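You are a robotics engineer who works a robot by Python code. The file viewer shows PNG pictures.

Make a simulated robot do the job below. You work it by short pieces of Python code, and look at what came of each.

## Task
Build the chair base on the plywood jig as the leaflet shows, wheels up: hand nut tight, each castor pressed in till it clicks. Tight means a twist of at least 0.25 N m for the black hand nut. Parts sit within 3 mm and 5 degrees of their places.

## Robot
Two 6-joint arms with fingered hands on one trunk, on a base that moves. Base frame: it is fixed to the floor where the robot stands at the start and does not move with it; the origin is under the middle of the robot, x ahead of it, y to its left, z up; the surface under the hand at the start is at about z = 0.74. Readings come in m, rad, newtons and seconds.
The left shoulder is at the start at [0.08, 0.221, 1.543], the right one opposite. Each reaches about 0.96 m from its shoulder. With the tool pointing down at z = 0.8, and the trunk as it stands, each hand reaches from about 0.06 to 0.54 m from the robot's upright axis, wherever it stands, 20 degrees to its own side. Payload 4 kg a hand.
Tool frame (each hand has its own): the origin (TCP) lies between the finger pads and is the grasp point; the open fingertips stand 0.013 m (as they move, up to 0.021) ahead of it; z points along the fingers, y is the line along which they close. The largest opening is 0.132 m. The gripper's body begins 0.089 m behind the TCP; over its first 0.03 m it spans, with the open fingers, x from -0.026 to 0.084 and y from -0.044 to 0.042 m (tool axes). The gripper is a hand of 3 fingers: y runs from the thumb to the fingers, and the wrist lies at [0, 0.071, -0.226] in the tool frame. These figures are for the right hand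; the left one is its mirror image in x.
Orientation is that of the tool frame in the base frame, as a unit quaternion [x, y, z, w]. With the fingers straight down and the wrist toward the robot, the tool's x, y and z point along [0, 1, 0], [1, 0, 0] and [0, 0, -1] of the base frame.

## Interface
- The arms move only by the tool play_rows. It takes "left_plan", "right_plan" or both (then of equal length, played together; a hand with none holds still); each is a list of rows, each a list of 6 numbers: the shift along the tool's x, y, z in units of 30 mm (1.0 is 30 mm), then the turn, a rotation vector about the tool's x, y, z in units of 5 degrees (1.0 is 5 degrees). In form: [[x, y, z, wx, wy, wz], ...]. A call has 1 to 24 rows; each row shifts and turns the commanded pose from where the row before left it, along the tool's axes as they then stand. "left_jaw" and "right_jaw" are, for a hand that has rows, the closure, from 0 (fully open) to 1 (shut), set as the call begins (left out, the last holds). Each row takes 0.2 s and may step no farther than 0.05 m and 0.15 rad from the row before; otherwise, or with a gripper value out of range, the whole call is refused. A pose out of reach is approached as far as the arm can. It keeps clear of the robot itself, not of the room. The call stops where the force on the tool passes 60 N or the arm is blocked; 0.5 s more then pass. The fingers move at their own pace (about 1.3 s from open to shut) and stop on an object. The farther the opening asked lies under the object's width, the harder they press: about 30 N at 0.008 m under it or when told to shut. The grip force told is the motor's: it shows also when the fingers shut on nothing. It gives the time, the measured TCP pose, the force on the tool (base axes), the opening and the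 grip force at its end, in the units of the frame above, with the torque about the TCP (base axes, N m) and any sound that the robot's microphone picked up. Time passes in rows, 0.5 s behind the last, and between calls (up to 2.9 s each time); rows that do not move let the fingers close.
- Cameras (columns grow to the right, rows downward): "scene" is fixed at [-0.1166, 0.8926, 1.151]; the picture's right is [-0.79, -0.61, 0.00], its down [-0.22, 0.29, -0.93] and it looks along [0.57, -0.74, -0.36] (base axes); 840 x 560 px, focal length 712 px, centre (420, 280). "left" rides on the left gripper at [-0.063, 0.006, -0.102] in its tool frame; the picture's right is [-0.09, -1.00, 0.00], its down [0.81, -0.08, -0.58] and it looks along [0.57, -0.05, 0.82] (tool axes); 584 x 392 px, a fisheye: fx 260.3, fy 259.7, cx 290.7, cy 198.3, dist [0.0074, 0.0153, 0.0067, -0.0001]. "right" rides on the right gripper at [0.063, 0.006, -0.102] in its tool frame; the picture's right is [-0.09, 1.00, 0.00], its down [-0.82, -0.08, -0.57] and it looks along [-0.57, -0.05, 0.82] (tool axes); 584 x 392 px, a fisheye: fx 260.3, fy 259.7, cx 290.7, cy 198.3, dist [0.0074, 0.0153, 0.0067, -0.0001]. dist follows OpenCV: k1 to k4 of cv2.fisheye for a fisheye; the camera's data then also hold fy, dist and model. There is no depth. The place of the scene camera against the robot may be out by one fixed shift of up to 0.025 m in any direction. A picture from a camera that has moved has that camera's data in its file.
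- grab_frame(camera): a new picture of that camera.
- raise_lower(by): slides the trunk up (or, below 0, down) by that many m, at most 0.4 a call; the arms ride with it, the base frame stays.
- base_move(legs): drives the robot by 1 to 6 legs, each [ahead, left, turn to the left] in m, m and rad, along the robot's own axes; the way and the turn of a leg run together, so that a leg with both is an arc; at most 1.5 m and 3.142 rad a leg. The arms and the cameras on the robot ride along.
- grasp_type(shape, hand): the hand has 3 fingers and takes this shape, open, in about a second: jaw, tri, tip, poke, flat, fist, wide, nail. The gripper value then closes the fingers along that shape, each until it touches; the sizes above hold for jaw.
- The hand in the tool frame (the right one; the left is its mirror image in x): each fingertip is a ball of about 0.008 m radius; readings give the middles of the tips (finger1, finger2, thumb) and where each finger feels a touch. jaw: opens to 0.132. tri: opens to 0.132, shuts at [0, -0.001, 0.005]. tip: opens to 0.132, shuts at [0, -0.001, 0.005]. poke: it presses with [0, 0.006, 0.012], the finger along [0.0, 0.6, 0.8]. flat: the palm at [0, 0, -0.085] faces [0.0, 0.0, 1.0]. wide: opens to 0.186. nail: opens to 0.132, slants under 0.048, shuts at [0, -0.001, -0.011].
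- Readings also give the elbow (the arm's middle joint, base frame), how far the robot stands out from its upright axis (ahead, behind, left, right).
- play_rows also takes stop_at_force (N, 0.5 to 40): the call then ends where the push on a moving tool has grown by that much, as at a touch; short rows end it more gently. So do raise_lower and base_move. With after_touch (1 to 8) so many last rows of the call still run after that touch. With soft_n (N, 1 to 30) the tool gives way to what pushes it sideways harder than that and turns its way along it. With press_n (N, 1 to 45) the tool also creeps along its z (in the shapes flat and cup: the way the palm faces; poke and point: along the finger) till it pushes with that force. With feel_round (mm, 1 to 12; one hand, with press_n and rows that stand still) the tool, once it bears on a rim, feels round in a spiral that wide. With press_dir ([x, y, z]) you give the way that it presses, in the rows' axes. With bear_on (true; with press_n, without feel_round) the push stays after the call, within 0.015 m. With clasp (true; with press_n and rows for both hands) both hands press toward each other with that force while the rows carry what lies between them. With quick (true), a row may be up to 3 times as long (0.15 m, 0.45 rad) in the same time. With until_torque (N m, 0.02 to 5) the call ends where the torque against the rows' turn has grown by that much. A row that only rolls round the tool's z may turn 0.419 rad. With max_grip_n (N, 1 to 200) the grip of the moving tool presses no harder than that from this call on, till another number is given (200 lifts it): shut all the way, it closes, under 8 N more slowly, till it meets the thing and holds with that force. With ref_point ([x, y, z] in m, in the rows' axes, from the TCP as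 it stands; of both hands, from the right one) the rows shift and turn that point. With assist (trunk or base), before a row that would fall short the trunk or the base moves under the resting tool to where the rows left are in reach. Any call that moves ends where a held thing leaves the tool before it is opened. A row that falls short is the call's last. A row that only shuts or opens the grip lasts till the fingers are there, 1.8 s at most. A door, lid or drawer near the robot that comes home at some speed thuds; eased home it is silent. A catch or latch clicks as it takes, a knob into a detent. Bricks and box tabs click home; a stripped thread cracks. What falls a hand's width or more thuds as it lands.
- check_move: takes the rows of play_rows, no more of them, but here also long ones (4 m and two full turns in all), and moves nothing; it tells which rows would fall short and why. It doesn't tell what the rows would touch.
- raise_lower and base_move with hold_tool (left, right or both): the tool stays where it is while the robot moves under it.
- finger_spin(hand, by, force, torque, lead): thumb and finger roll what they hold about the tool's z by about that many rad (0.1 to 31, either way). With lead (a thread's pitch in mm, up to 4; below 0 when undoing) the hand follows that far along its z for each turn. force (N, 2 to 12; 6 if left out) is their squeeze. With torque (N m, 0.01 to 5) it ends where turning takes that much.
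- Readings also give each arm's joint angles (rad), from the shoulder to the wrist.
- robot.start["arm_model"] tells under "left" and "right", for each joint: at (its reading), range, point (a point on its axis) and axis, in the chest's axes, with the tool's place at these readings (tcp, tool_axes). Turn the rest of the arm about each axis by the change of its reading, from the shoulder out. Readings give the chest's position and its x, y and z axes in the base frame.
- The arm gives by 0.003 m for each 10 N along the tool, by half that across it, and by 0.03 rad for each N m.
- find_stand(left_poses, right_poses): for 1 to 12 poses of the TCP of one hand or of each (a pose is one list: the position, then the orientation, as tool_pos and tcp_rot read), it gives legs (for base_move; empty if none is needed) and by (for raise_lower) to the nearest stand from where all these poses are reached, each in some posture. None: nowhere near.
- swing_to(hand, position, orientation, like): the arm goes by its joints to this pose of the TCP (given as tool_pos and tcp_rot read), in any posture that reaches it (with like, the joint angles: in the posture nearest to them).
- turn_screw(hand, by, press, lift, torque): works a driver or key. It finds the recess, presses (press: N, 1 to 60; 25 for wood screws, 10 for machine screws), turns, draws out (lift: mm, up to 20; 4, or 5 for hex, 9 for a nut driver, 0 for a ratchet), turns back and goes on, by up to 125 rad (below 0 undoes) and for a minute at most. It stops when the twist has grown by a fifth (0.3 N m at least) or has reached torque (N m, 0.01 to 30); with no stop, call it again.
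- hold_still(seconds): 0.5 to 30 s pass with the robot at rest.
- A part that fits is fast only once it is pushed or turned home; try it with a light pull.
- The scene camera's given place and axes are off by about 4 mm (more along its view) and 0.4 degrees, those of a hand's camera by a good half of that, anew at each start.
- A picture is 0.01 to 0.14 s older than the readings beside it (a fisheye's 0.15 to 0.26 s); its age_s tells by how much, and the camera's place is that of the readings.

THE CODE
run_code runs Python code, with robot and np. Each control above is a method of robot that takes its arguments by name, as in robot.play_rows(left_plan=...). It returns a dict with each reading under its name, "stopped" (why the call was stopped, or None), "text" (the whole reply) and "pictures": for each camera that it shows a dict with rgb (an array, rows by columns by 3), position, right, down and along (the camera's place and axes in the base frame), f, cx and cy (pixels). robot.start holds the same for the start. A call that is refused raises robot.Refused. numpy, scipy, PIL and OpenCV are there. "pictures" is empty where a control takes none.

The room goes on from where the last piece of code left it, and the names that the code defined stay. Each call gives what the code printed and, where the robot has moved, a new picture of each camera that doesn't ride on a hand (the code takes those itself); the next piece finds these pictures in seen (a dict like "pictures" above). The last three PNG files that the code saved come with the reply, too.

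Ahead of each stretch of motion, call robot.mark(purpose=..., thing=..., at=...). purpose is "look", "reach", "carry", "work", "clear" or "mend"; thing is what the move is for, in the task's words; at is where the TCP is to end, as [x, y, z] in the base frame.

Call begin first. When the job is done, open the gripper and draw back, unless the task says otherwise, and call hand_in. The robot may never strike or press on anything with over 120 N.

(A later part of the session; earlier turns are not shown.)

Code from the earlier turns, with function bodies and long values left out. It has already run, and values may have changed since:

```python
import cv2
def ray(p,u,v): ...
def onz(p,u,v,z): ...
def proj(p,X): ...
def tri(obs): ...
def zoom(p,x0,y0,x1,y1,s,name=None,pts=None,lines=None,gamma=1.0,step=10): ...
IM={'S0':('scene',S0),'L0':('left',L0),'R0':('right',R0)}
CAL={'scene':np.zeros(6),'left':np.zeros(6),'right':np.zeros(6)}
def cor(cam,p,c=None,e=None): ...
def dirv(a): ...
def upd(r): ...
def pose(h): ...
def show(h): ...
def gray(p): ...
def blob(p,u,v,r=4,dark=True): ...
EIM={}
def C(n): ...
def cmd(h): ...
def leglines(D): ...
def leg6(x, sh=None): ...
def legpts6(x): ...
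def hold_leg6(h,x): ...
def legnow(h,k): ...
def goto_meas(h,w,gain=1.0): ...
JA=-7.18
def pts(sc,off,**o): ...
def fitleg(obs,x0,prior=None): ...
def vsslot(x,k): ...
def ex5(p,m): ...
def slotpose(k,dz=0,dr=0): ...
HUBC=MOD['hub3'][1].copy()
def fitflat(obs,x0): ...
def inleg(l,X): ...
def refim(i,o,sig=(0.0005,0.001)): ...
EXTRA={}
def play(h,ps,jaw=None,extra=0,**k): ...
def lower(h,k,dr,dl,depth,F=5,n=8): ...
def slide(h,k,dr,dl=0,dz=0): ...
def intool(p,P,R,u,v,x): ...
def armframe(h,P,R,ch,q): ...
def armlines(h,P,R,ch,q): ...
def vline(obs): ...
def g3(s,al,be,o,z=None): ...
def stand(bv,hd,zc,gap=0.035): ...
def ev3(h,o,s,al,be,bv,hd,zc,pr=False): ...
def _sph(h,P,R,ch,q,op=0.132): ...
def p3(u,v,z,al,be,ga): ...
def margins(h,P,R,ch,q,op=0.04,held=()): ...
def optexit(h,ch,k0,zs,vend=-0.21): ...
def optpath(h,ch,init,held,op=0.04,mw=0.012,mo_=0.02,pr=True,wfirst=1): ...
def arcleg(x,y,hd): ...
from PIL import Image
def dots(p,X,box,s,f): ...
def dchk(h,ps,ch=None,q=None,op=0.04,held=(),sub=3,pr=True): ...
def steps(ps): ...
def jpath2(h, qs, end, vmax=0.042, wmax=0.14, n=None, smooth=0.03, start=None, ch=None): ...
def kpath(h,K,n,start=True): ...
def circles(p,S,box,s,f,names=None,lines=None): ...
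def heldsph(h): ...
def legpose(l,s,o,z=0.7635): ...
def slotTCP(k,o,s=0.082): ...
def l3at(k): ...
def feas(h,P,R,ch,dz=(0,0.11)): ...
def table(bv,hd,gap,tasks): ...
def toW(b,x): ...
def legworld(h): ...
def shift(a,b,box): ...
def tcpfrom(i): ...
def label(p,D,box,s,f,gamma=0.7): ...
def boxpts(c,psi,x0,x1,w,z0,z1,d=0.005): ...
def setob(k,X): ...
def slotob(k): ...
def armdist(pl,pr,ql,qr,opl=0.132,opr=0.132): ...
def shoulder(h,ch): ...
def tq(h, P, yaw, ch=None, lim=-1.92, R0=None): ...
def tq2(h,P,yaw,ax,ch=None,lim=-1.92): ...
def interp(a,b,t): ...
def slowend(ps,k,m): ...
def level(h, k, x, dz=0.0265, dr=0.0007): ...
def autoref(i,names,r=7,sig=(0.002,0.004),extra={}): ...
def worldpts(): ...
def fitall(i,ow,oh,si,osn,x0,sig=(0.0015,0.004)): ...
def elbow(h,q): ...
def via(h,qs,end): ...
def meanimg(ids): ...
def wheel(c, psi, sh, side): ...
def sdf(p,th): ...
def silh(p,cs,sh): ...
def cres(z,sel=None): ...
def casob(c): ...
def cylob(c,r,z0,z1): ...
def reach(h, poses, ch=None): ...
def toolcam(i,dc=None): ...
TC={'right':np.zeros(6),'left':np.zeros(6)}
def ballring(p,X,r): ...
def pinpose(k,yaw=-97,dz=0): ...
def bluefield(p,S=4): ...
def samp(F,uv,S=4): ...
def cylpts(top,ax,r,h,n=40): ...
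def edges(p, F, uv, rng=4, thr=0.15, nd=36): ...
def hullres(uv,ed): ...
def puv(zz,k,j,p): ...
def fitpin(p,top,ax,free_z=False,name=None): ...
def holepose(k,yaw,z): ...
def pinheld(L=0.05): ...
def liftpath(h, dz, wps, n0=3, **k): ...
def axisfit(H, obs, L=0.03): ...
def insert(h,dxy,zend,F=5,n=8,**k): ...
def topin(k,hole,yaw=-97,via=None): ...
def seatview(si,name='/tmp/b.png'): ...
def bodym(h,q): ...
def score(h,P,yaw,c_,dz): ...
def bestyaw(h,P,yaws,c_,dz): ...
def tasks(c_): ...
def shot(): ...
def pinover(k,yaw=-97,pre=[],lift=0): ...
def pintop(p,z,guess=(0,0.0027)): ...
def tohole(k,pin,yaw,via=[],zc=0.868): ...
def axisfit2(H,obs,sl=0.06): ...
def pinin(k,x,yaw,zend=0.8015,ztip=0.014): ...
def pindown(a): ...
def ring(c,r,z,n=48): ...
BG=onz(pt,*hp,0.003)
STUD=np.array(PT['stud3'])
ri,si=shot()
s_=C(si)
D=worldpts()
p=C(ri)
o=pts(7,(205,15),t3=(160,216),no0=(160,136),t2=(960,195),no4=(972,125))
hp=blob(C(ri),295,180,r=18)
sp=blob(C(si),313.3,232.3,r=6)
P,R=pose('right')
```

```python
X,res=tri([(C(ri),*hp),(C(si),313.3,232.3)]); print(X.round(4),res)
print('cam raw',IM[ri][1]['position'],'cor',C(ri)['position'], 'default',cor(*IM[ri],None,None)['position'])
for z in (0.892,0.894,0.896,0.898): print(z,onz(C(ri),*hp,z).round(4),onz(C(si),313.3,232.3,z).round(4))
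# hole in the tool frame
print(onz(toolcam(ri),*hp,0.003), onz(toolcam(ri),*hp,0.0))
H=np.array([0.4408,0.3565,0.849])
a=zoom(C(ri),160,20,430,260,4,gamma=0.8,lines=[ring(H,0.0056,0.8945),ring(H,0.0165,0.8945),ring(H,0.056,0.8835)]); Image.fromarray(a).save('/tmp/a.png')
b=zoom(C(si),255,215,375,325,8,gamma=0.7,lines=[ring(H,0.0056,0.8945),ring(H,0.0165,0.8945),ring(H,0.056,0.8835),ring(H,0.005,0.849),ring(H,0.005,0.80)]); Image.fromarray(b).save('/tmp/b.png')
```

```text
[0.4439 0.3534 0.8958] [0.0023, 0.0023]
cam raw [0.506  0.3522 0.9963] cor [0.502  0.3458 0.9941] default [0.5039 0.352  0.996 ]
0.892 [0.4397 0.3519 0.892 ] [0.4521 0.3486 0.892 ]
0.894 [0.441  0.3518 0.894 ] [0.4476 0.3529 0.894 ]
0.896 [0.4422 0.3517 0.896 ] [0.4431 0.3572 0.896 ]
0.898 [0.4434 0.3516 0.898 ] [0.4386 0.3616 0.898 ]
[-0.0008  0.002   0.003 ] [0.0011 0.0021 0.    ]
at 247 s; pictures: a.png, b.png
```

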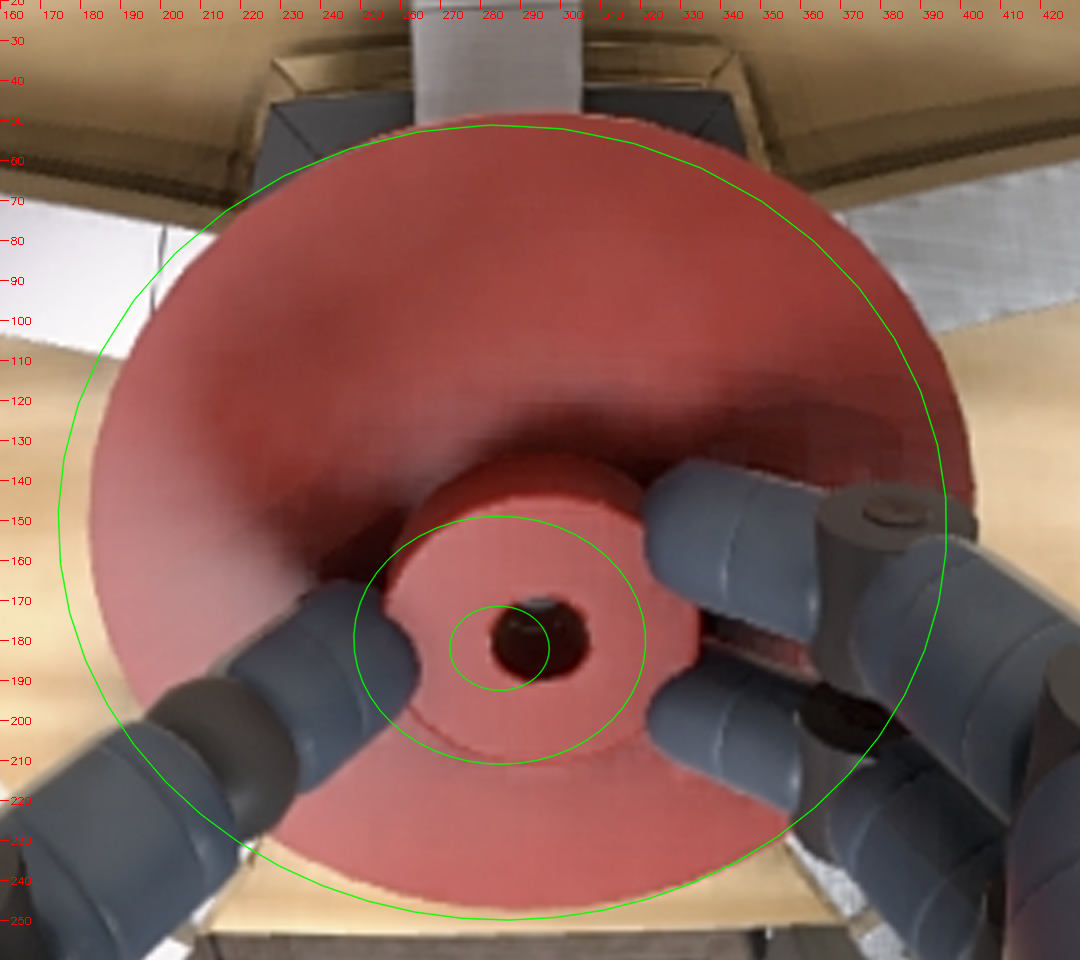

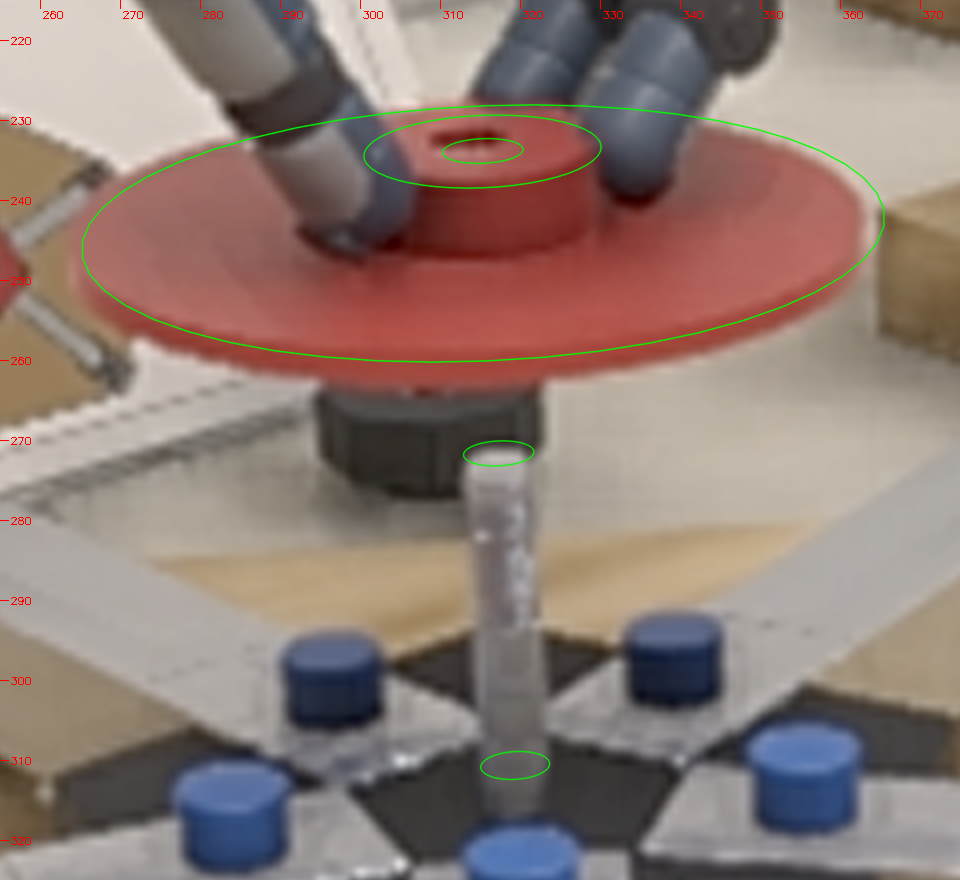

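```python
for k in list(EIM)[-22:]: print(k,(EIM[k]*1000).round(1), np.round(IM[k][1]['position'],3), np.round(IM[k][1]['right'],2))
print(CAL['right']*1000, TC['right']*1000)
D={k:v for k,v in worldpts().items() if k[0] in 'Stnc' and not k.startswith('stud')}
label(C(ri),D,(45,0,300,130),5,'/tmp/a.png',gamma=0.8)
label(C(ri),D,(280,0,535,130),5,'/tmp/b.png',gamma=0.8)
zoom(C(ri),170,200,420,290,5,'/tmp/c.png',gamma=0.8,pts=[D['S2'],D['S3']])
```

```text
R4 [-0.9  0.  -0.2 -1.5  1.3  1. ] [ 0.697 -0.048  0.912] [-0.89  0.45  0.  ]
R6 [ 0.2 -0.3 -2.   4.1 -3.6 -2.9] [0.403 0.298 0.918] [-0.98  0.22 -0.01]
R7 [ 0.2  0.2 -0.2  0.1  0.8  0.3] [0.406 0.295 0.891] [-0.98  0.22  0.  ]
R8 [ 0.1  0.5  3.4 -2.3  4.  -2. ] [0.391 0.238 1.001] [-0.96  0.29 -0.  ]
R9 [-0.1 -0.2 -0.6  0.5 -0.4 -0.3] [ 0.217 -0.452  0.952] [ 0.3   0.95 -0.01]
R10 [ 0.1  0.1  1.   0.  -0.1  0.4] [ 0.213 -0.452  0.866] [ 0.31  0.95 -0.  ]
R11 [-0.  -0.2 -0.6  0.2  0.   0.8] [0.392 0.394 0.921] [-0.74 -0.67 -0.01]
R12 [ 1.  -0.5  0.3 -0.1  0.1  1. ] [0.391 0.392 0.889] [-0.75 -0.67 -0.01]
R13 [ 0.  -0.1  1.  -0.6 -0.1  0.2] [0.421 0.344 0.976] [-0.8 -0.6 -0. ]
R17 [ 0.6 -0.1  0.9  0.1  0.3  0. ] [0.472 0.164 0.925] [-1.   -0.1   0.01]
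R18 [ 0.5 -0.2  0.4  0.1 -0.1 -0.1] [0.476 0.16  0.89 ] [-0.99 -0.1   0.03]
R19 [ 0.1 -0.1  0.4 -0.2 -0.1 -0.6] [0.479 0.155 0.987] [-1.    0.01  0.  ]
R28 [ 2.4  1.  -1.4 -0.1  1.5  2.5] [0.496 0.326 0.917] [0.22 0.93 0.28]
R29 [ 0.3  0.1 -0.8 -1.1  8.1  6.3] [0.499 0.329 0.912] [0.21 0.95 0.24]
R30 [ 1.  -1.   0.6 -2.3  0.   1.2] [0.5   0.328 0.887] [0.21 0.95 0.24]
R34 [ 0.9 -0.1 -0.6 -0.8 -1.1  1.4] [0.527 0.523 0.922] [ 0.86 -0.51 -0.  ]
R35 [ 2.8  0.5  0.3 -0.9 -6.8 -4.2] [0.522 0.528 0.919] [ 0.86 -0.51  0.02]
R36 [ 1.  -0.3  0.2  1.6 -1.6  2.3] [0.523 0.527 0.894] [ 0.86 -0.51  0.02]
R40 [ 1.9 -0.2 -0.3 -0.3  0.9  1.8] [0.383 0.329 0.918] [ 0.4  -0.91  0.08]
R41 [1.7 0.5 1.5 0.2 1.5 1. ] [0.382 0.332 0.917] [ 0.4  -0.91  0.1 ]
R42 [-0.5 -1.3  1.4 -4.  -0.9 -1.3] [0.382 0.33  0.891] [ 0.4  -0.91  0.1 ]
R65 [ 6.4 -0.3  2.2 -3.1 -2.7  4.1] [0.506 0.352 0.996] [-0.13 -0.99  0.01]
[ 0.4558  1.4952  1.3984 -3.4913 -3.0637  4.3764] [-0.3 -1.5  0.   0.   0.   0. ]
at 247 s; pictures: a.png, b.png, c.png
```

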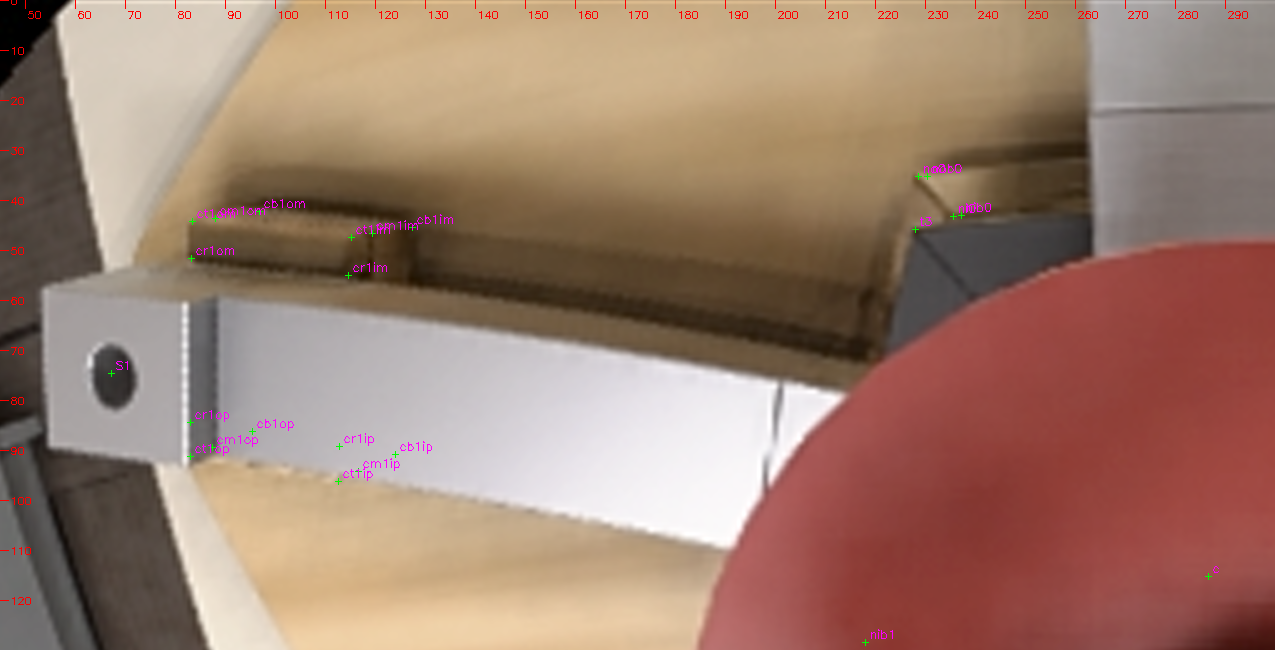

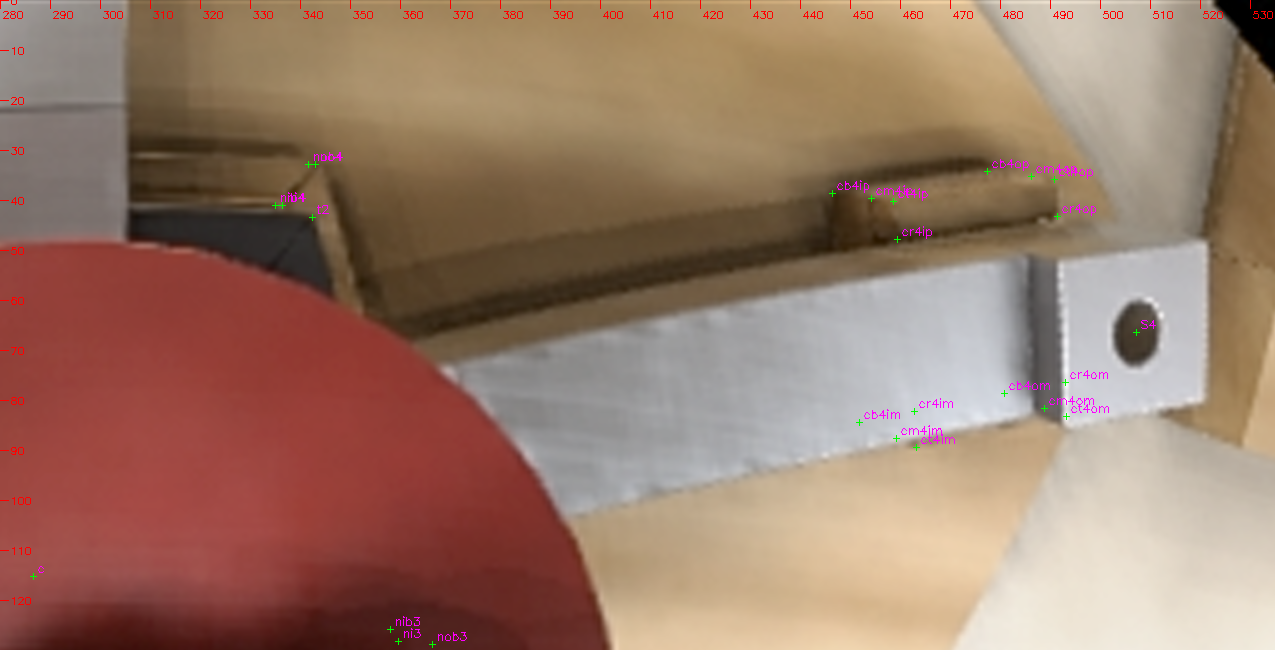

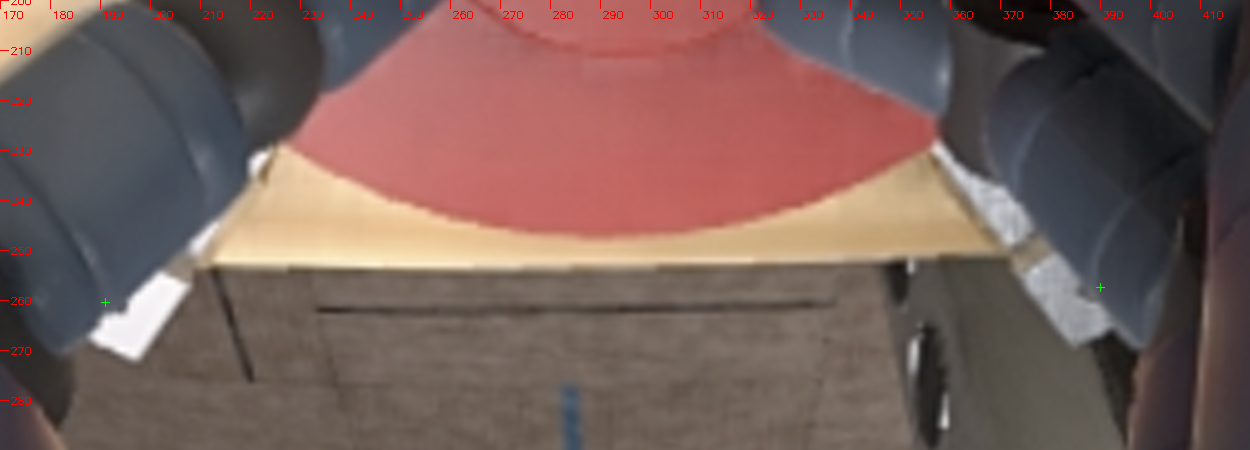

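```python
p=C(ri)
for k,cs in ((1,[(53.6,57.6),(54.6,89.4),(82.8,93),(82.4,60)]),(4,[(521,48),(521.8,80),(492.6,85.2),(491.6,52.2)])):
    a=JA+72*k; S=EXTRA['S%d'%k]
    for c in cs:
        X=onz(p,*c,S[2])-S; print(k,np.round([X@dirv(a),X@dirv(a+90)],4))
zoom(p,180,235,220,280,22,'/tmp/a.png',gamma=0.8,step=5); zoom(p,360,235,400,280,22,'/tmp/b.png',gamma=0.8,step=5)
```

```text
1 [ 0.017  -0.0141]
1 [0.0177 0.0157]
1 [-0.0188  0.0148]
1 [-0.0185 -0.0146]
4 [0.0178 0.0146]
4 [ 0.0191 -0.015 ]
4 [-0.018  -0.0147]
4 [-0.0177  0.0144]
at 247 s; pictures: a.png, b.png
```

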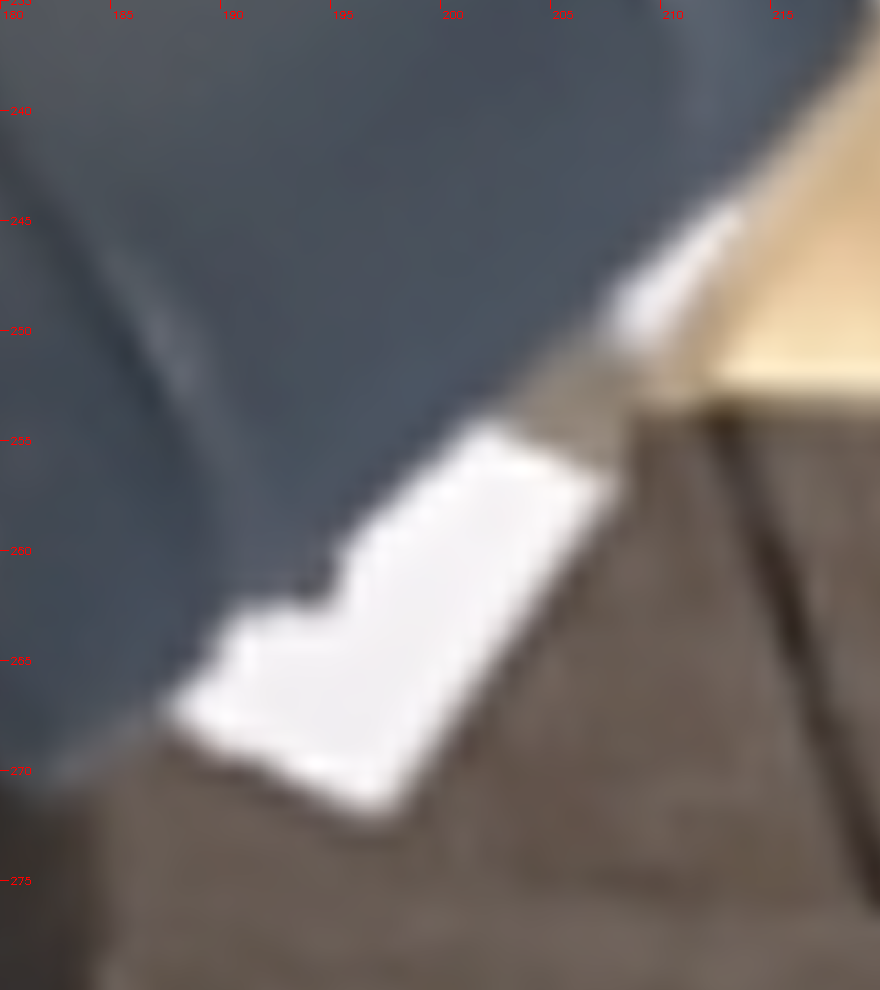

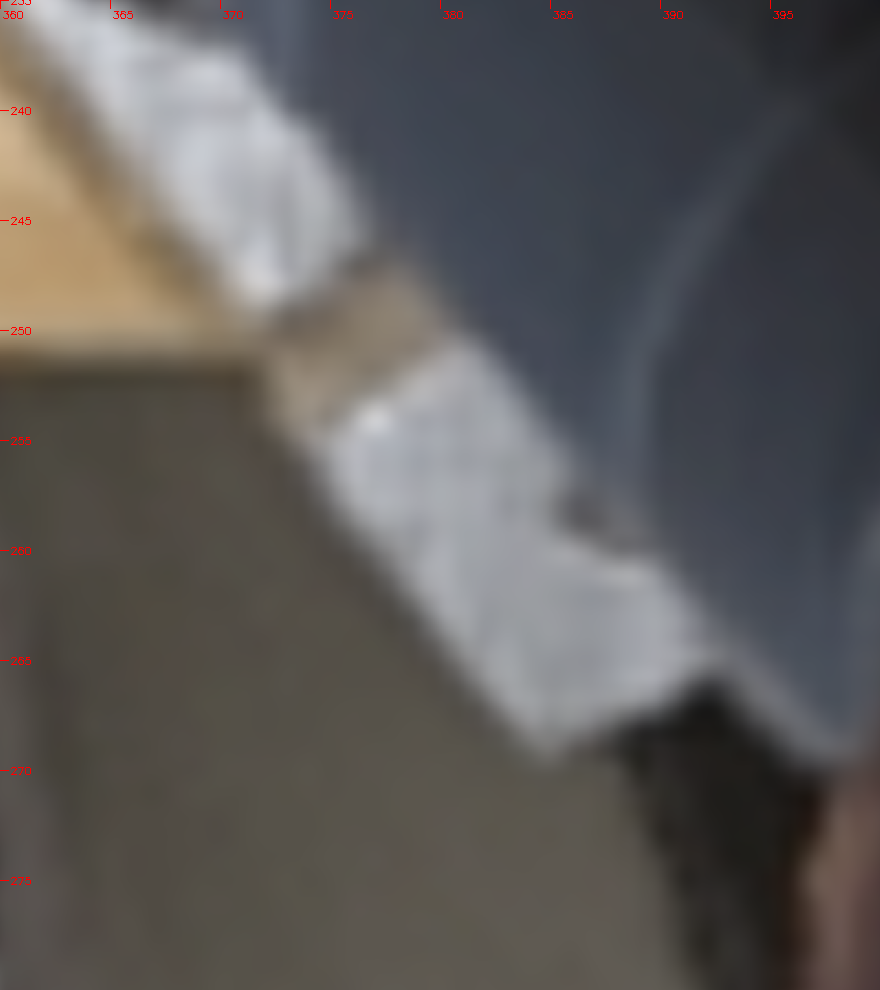

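```python
for k in range(5):
    a=JA+72*k; S=EXTRA['S%d'%k]
    for n,(s1,s2) in dict(op=(1,1),om=(1,-1),ip=(-1,1),im=(-1,-1)).items(): EXTRA['E%d%s'%(k,n)]=S+0.018*s1*dirv(a)+0.0147*s2*dirv(a+90)
o2=dict(o); o2.update(E1om=(53.6,57.6),E1op=(54.6,89.4),E1ip=(82.8,93),E1im=(82.4,60),E4op=(521,48),E4om=(521.8,80),E4im=(492.6,85.2),E4ip=(491.6,52.2),E2op=(197.2,272.5),E2ip=(208.2,256.8),E3om=(384.8,269.6),E3im=(374,255.3))
Dw=worldpts(); p0=cor(*IM[ri],None,None)
for n in o2: print(n,(proj(p0,Dw[n])[0]-o2[n]).round(1),end='; ')
print()
for sg in((0.002,0.004),(0.005,0.02)):
    refim(ri,o2,sig=sg); print(C(ri)['position'].round(4),[onz(C(ri),*hp,z).round(4) for z in(0.894,0.896)], tri([(C(ri),*hp),(C(si),313.3,232.3)]))
    c=C(ri); t=toolcam(ri); Xt=onz(t,*hp,0.003); d=np.linalg.norm(Xt-t['position']); oo,dd=ray(c,*hp); print('hole by distance',(oo+d*dd).round(4))
```

```text
t3 [9.3 1. ]; no0 [8.9 1.9]; t2 [8.  3.5]; no4 [6.2 2.8]; S1 [ 6.  -1.9]; S4 [2.9 3.5]; E1om [ 5.7 -2.1]; E1op [ 5.6 -2.2]; E1ip [ 5.9 -1.2]; E1im [ 6.7 -1.2]; E4op [2.8 4.1]; E4om [1.5 3.4]; E4im [3.1 3.4]; E4ip [3.3 3.8]; E2op [4.1 0.3]; E2ip [4.1 1.1]; E3om [2.8 0.5]; E3im [2.8 0.2]; 
R65 [ 6.6 -0.6  1.8 -5.  -4.5  4.4] [ 0.4  0.2  1.1  1.   0.3  0.7 -0.6 -0.  -0.1 -0.4  0.2 -0.3 -0.3 -0.3  0.2 -0.7 -0.2  0.1 -0.1  0.2  0.4 -0.2 -0.6 -0.2  0.2  0.  -0.1 -0.3  0.3 -0.  -0.3
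  0.8 -0.2  0.1 -0.8 -0.2]
[0.5025 0.3455 0.9942] [array([0.4412, 0.3518, 0.894 ]), array([0.4424, 0.3517, 0.896 ])] (array([0.444 , 0.3534, 0.8957]), [0.0023, 0.0023])
hole by distance [0.4392 0.352  0.8907]
R65 [ 6.8 -0.8  1.8 -6.  -5.3  4.1] [ 0.3  0.2  1.   1.   0.2  0.7 -0.7 -0.1 -0.1 -0.3  0.3 -0.3 -0.3 -0.2  0.3 -0.6 -0.2  0.1 -0.1  0.3  0.5 -0.2 -0.4 -0.2  0.2  0.  -0.  -0.4  0.3 -0.2 -0.2
  0.7 -0.3  0.  -0.8 -0.3]
[0.5027 0.3453 0.9941] [array([0.4413, 0.3517, 0.894 ]), array([0.4425, 0.3515, 0.896 ])] (array([0.4441, 0.3532, 0.8957]), [0.0023, 0.0023])
hole by distance [0.4393 0.3519 0.8907]
at 247 s; pictures: none, as the robot has not moved
```

```python
old=ri,si
ri,si=shot()
print(shift(old[0],ri,(40,20,160,110)),shift(old[0],ri,(430,20,540,110)),shift(old[1],si,(255,215,375,262)))
print(IM[ri][1]['position'],IM[old[0]][1]['position'],IM[ri][1].get('age_s'))
p=C(ri); print(blob(p,67.7+4,75.4,r=9),blob(p,507.5+2,66.5+2,r=9))
label(C(ri),{k:v for k,v in worldpts().items() if k[0] in 'StE' and not k.startswith('stud')},(0,0,584,300),2,'/tmp/a.png',gamma=0.8)
```

```text
[-0.   -0.02] [-0.01  0.  ] [ 0.02 -0.01]
[0.506  0.3522 0.9963] [0.506  0.3522 0.9963] 0.234
(np.float64(67.7), np.float64(75.4)) (np.float64(507.19), np.float64(66.64))
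at 247 s; pictures: a.png
```

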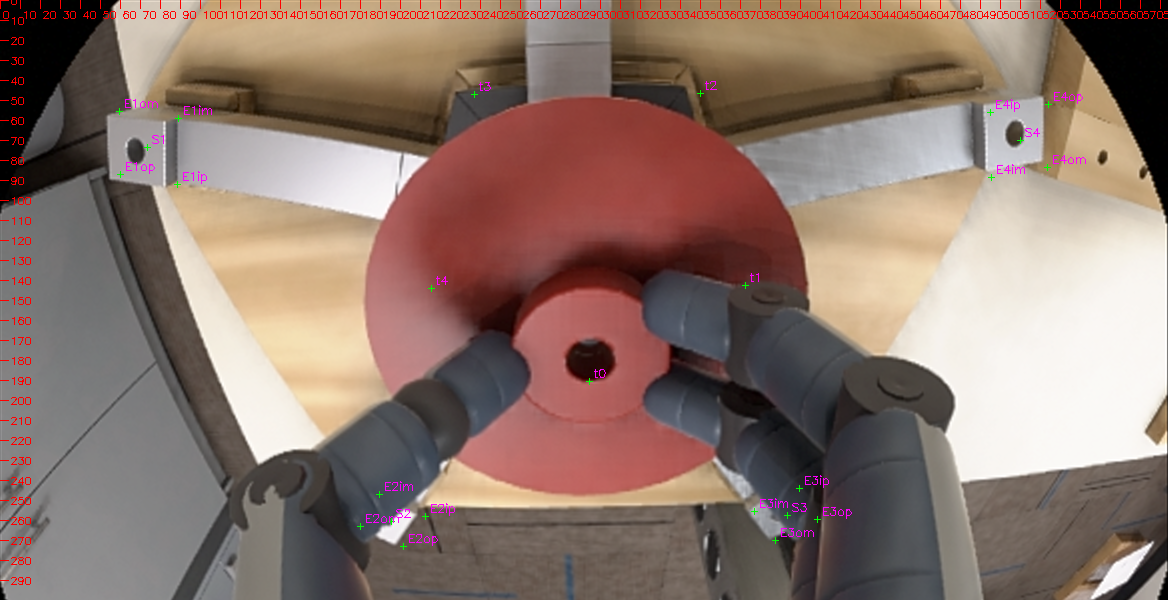

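```python
r=robot.grab_frame(camera='scene'); print(r['text'][:200], r['pictures']['scene'].get('age_s'))
r=upd(robot.hold_still(seconds=0.5)); print(r['clock']); show('right')
old=ri,si
ri,si=shot()
print(shift(old[0],ri,(40,20,160,110)),shift(old[0],ri,(430,20,540,110)),shift(old[1],si,(255,215,375,262)))
label(C(ri),{k:v for k,v in worldpts().items() if k[0] in 'StE' and not k.startswith('stud')},(0,0,584,300),2,'/tmp/a.png',gamma=0.8)
```

```text
taken 0.039
247.4
right P [0.4442 0.3614 0.8934] yaw -92.06 tilt [-0.23  0.  ] F [0.2, -1.1, -2.4] T [-0.01, 0.0, -0.02] w 0.029 g 21.8 q [-1.05  0.31  1.43  0.4  -1.16  2.49]
[ 5.74 -0.49] [3.13 3.16] [-0.02  0.08]
at 247 s; pictures: scene, a.png
```

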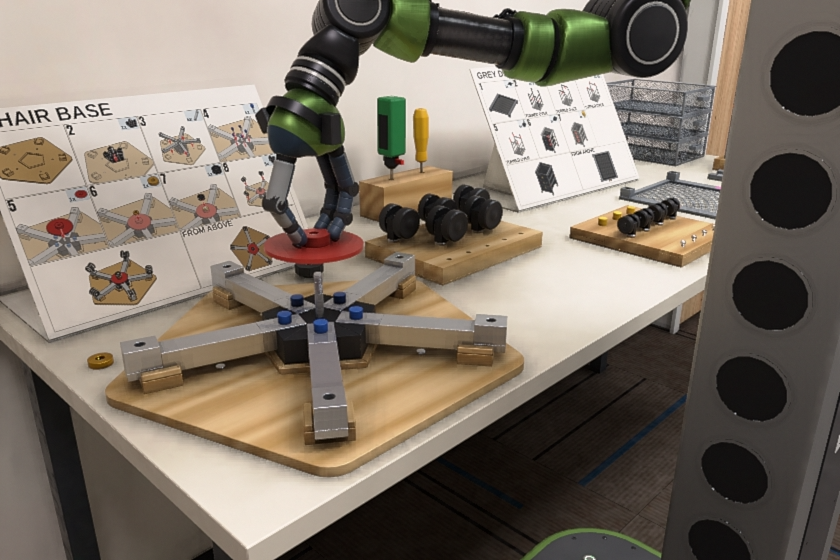

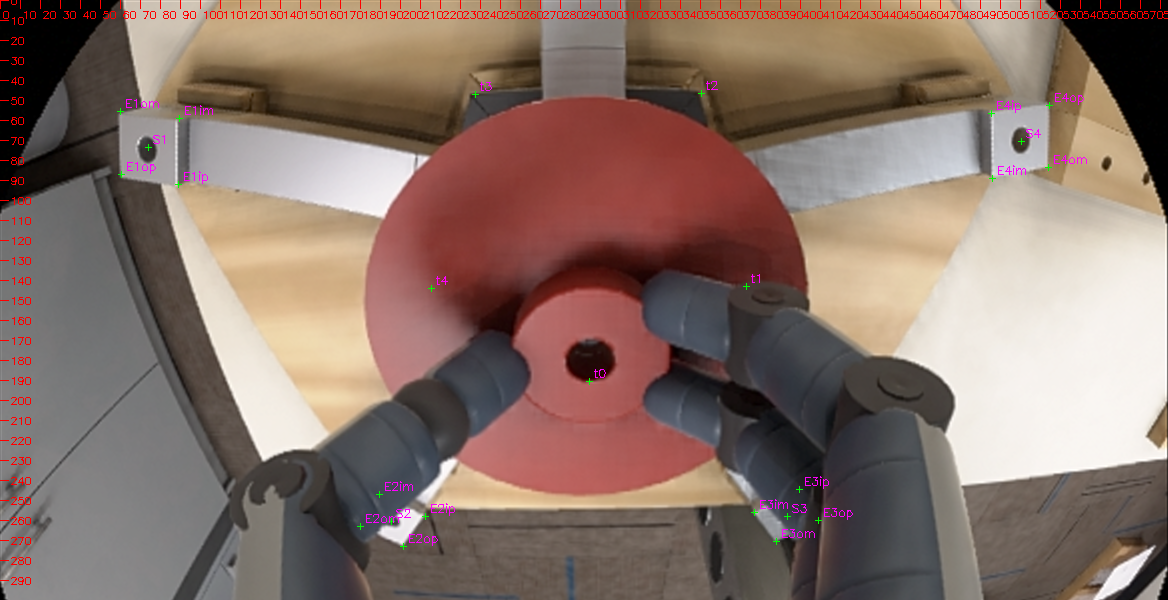

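```python
def track(a,b,obs,w=9):
    A=gray(C(a)).astype(np.float32); B_=gray(C(b)).astype(np.float32); out={}
    p0=np.array(list(obs.values()),np.float32).reshape(-1,1,2)
    p1,s,_=cv2.calcOpticalFlowPyrLK(A.astype(np.uint8),B_.astype(np.uint8),p0,None,winSize=(w,w),maxLevel=2)
    return {n:tuple(q[0].astype(float)) for n,q,ok in zip(obs,p1,s) if ok}
o3=track(old[0],ri,{k:v for k,v in o2.items() if k not in('t3','t2','no0','no4')},11)
refim(ri,o3,sig=(0.001,0.003)); hp=blob(C(ri),295,180,r=18); print(hp)
Xh,res=tri([(C(ri),*hp),(C(si),313.3,232.3)]); print(Xh.round(4),res,[onz(C(ri),*hp,z).round(4) for z in(0.894,0.896)])
print(cmd('right')[0], pose('right')[0])
```

```text
R67 [ 1.1 -0.3  0.1 -0.6 -2.3  2.1] [-0.1 -0.2  0.1 -0.  -0.4 -0.3  0.2 -0.4 -0.1 -0.2  0.3  0.2  0.5 -0.1 -0.6  0.1  0.   0.3 -0.3 -0.1  0.4  0.3  0.4  0.8  0.1  0.1 -0.7 -0.4]
(np.float64(295.0), np.float64(180.05))
[0.4435 0.3568 0.8958] [0.0, 0.0] [array([0.4425, 0.357 , 0.894 ]), array([0.4437, 0.3568, 0.896 ])]
[0.4427 0.3608 0.894 ] [0.4442 0.3614 0.8934]
at 247 s; pictures: none, as the robot has not moved
```

```python
Pc,Rc_=cmd('right')
tgt=Pc[:2]+[-0.0024,-0.0003]
robot.mark(purpose='carry',thing='red plate',at=[float(tgt[0]),float(tgt[1]),0.822])
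zs=[0.888,0.880,0.874,0.869,0.865,0.861,0.857,0.852,0.846,0.840,0.834,0.829,0.825,0.822,0.8195,0.8175]
ps=[cmd('right')]+[(np.r_[Pc[:2]+(tgt-Pc[:2])*min(1,(i+1)/2),z],Rc_) for i,z in enumerate(zs)]
r=play('right',ps,stop_at_force=3.5); print(r.get('right_touch'))
r=upd(robot.hold_still(seconds=0.5)); print(r['right_force'],r.get('right_mean force'))
ri,si=shot()
zoom(C(si),245,225,395,345,7,'/tmp/b.png',gamma=0.7); zoom(C(ri),160,20,430,260,3.5,'/tmp/a.png',gamma=0.8)
```

```text
STOPPED stopped in row 12 (right hand): the force on the tool changed by as much as was asked; the commanded pose now lies on the row's line, as far along as the tool got
  >> stopped in row 12 (right hand): the force on the tool changed by as much as was asked; the commanded pose now lies on the row's line, as far along as the tool got
right P [0.4404 0.3614 0.8373] yaw -92.06 tilt [-0.34  0.01] F [-1.4, -1.4, 1.3] T [-0.04, 0.02, 0.03] w 0.0285 g 22.2 q [-1.06  0.31  1.27  0.44 -1.02  2.42]
[[0.0077, 0.0179, 0.0037], [-0.0077, 0.0167, 0.0045], [0.0, -0.0143, 0.0034]]
[-0.4, -1.5, 0.4] [-0.16, -0.55, -0.09]
at 251 s; pictures: scene, b.png, a.png
```

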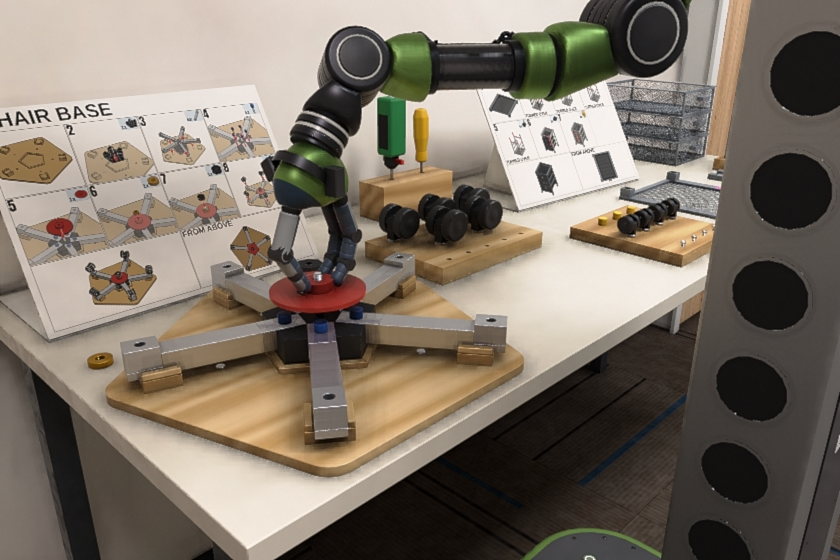

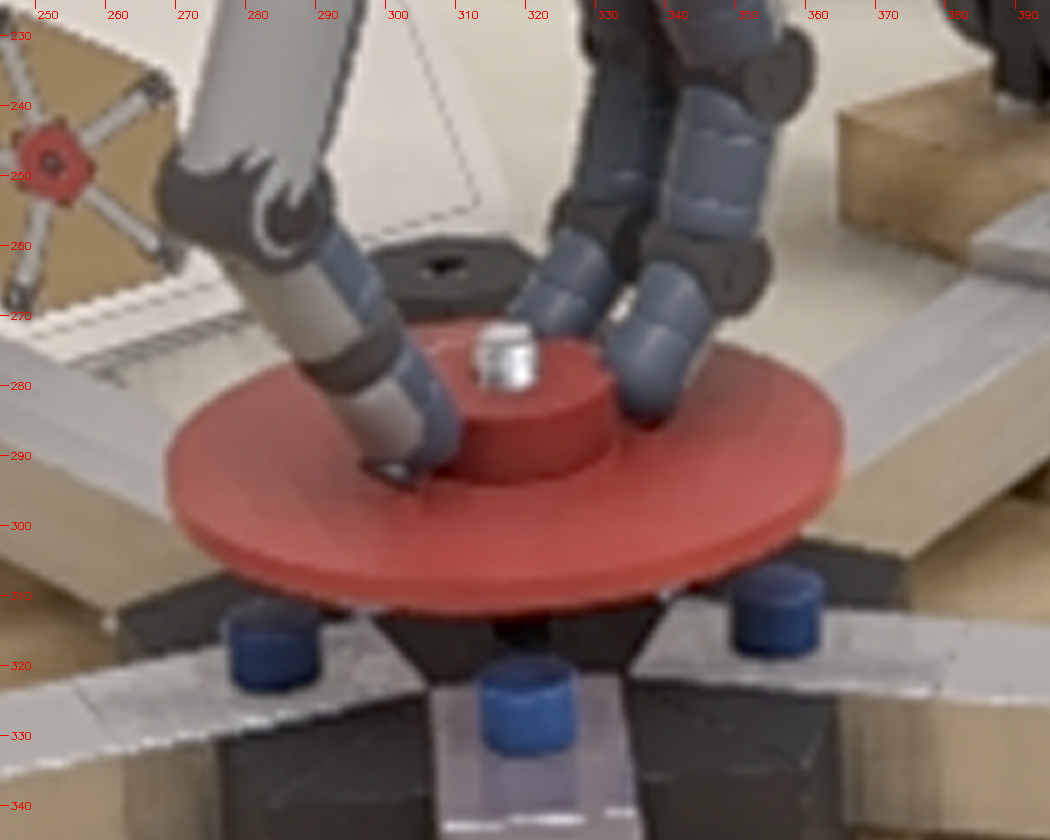

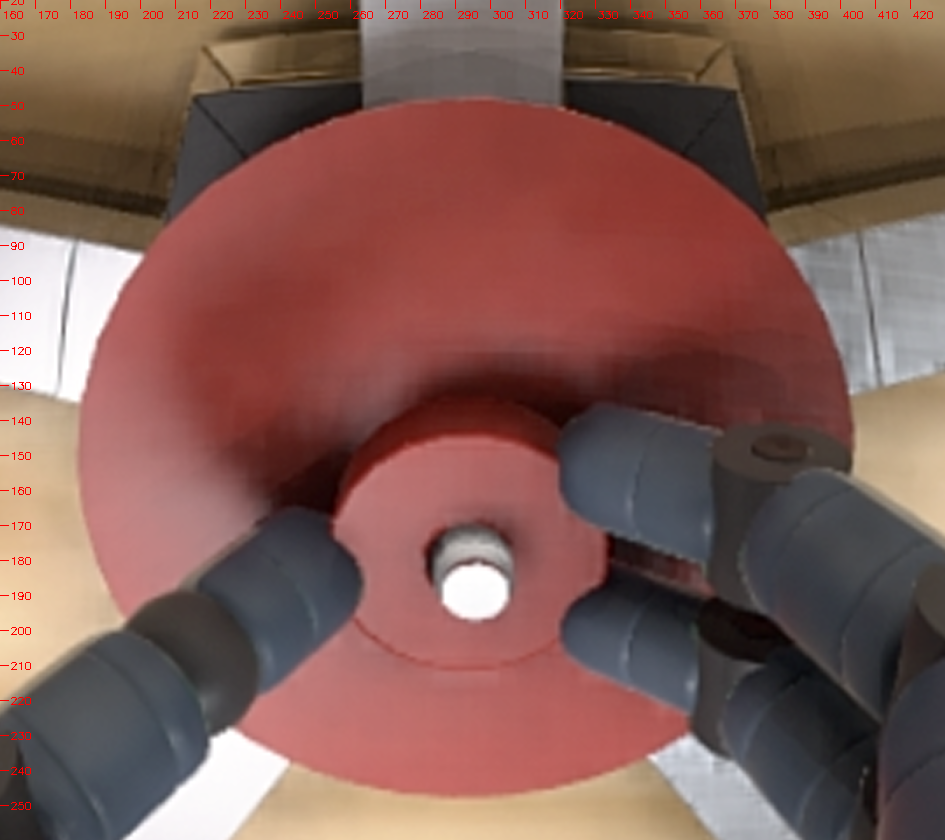

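```python
Pc,Rc_=cmd('right'); print(Pc)
tgt=Pc[:2]+[-0.0002,-0.0007]
zs=np.linspace(Pc[2],0.8175,8)[1:]
ps=[cmd('right')]+[(np.r_[tgt,z],Rc_) for z in zs]
r=play('right',ps,stop_at_force=6); print(r.get('right_touch'))
r=upd(robot.hold_still(seconds=0.5)); print(r['right_force'],r.get('right_mean force'))
ri,si=shot()
zoom(C(si),245,225,395,345,7,'/tmp/b.png',gamma=0.7); zoom(C(ri),160,20,430,260,3.5,'/tmp/a.png',gamma=0.8)
```

```text
[0.4411 0.3602 0.8392]
STOPPED stopped in row 7 (right hand): the force on the tool changed by as much as was asked; the commanded pose now lies on the row's line, as far along as the tool got
  >> stopped in row 7 (right hand): the force on the tool changed by as much as was asked; the commanded pose now lies on the row's line, as far along as the tool got
right P [0.4407 0.3606 0.8202] yaw -92.29 tilt [0.   0.23] F [-0.7, -1.5, 0.4] T [0.01, 0.0, -0.01] w 0.0284 g 22.2 q [-1.06  0.31  1.21  0.46 -0.96  2.39]
[[0.0077, 0.0186, 0.0047], [-0.0084, 0.0175, 0.0044], [0.0005, -0.0148, 0.0034]]
[-0.8, -0.2, -0.1] [-0.3, -0.29, 0.1]
at 254 s; pictures: scene, b.png, a.png
```

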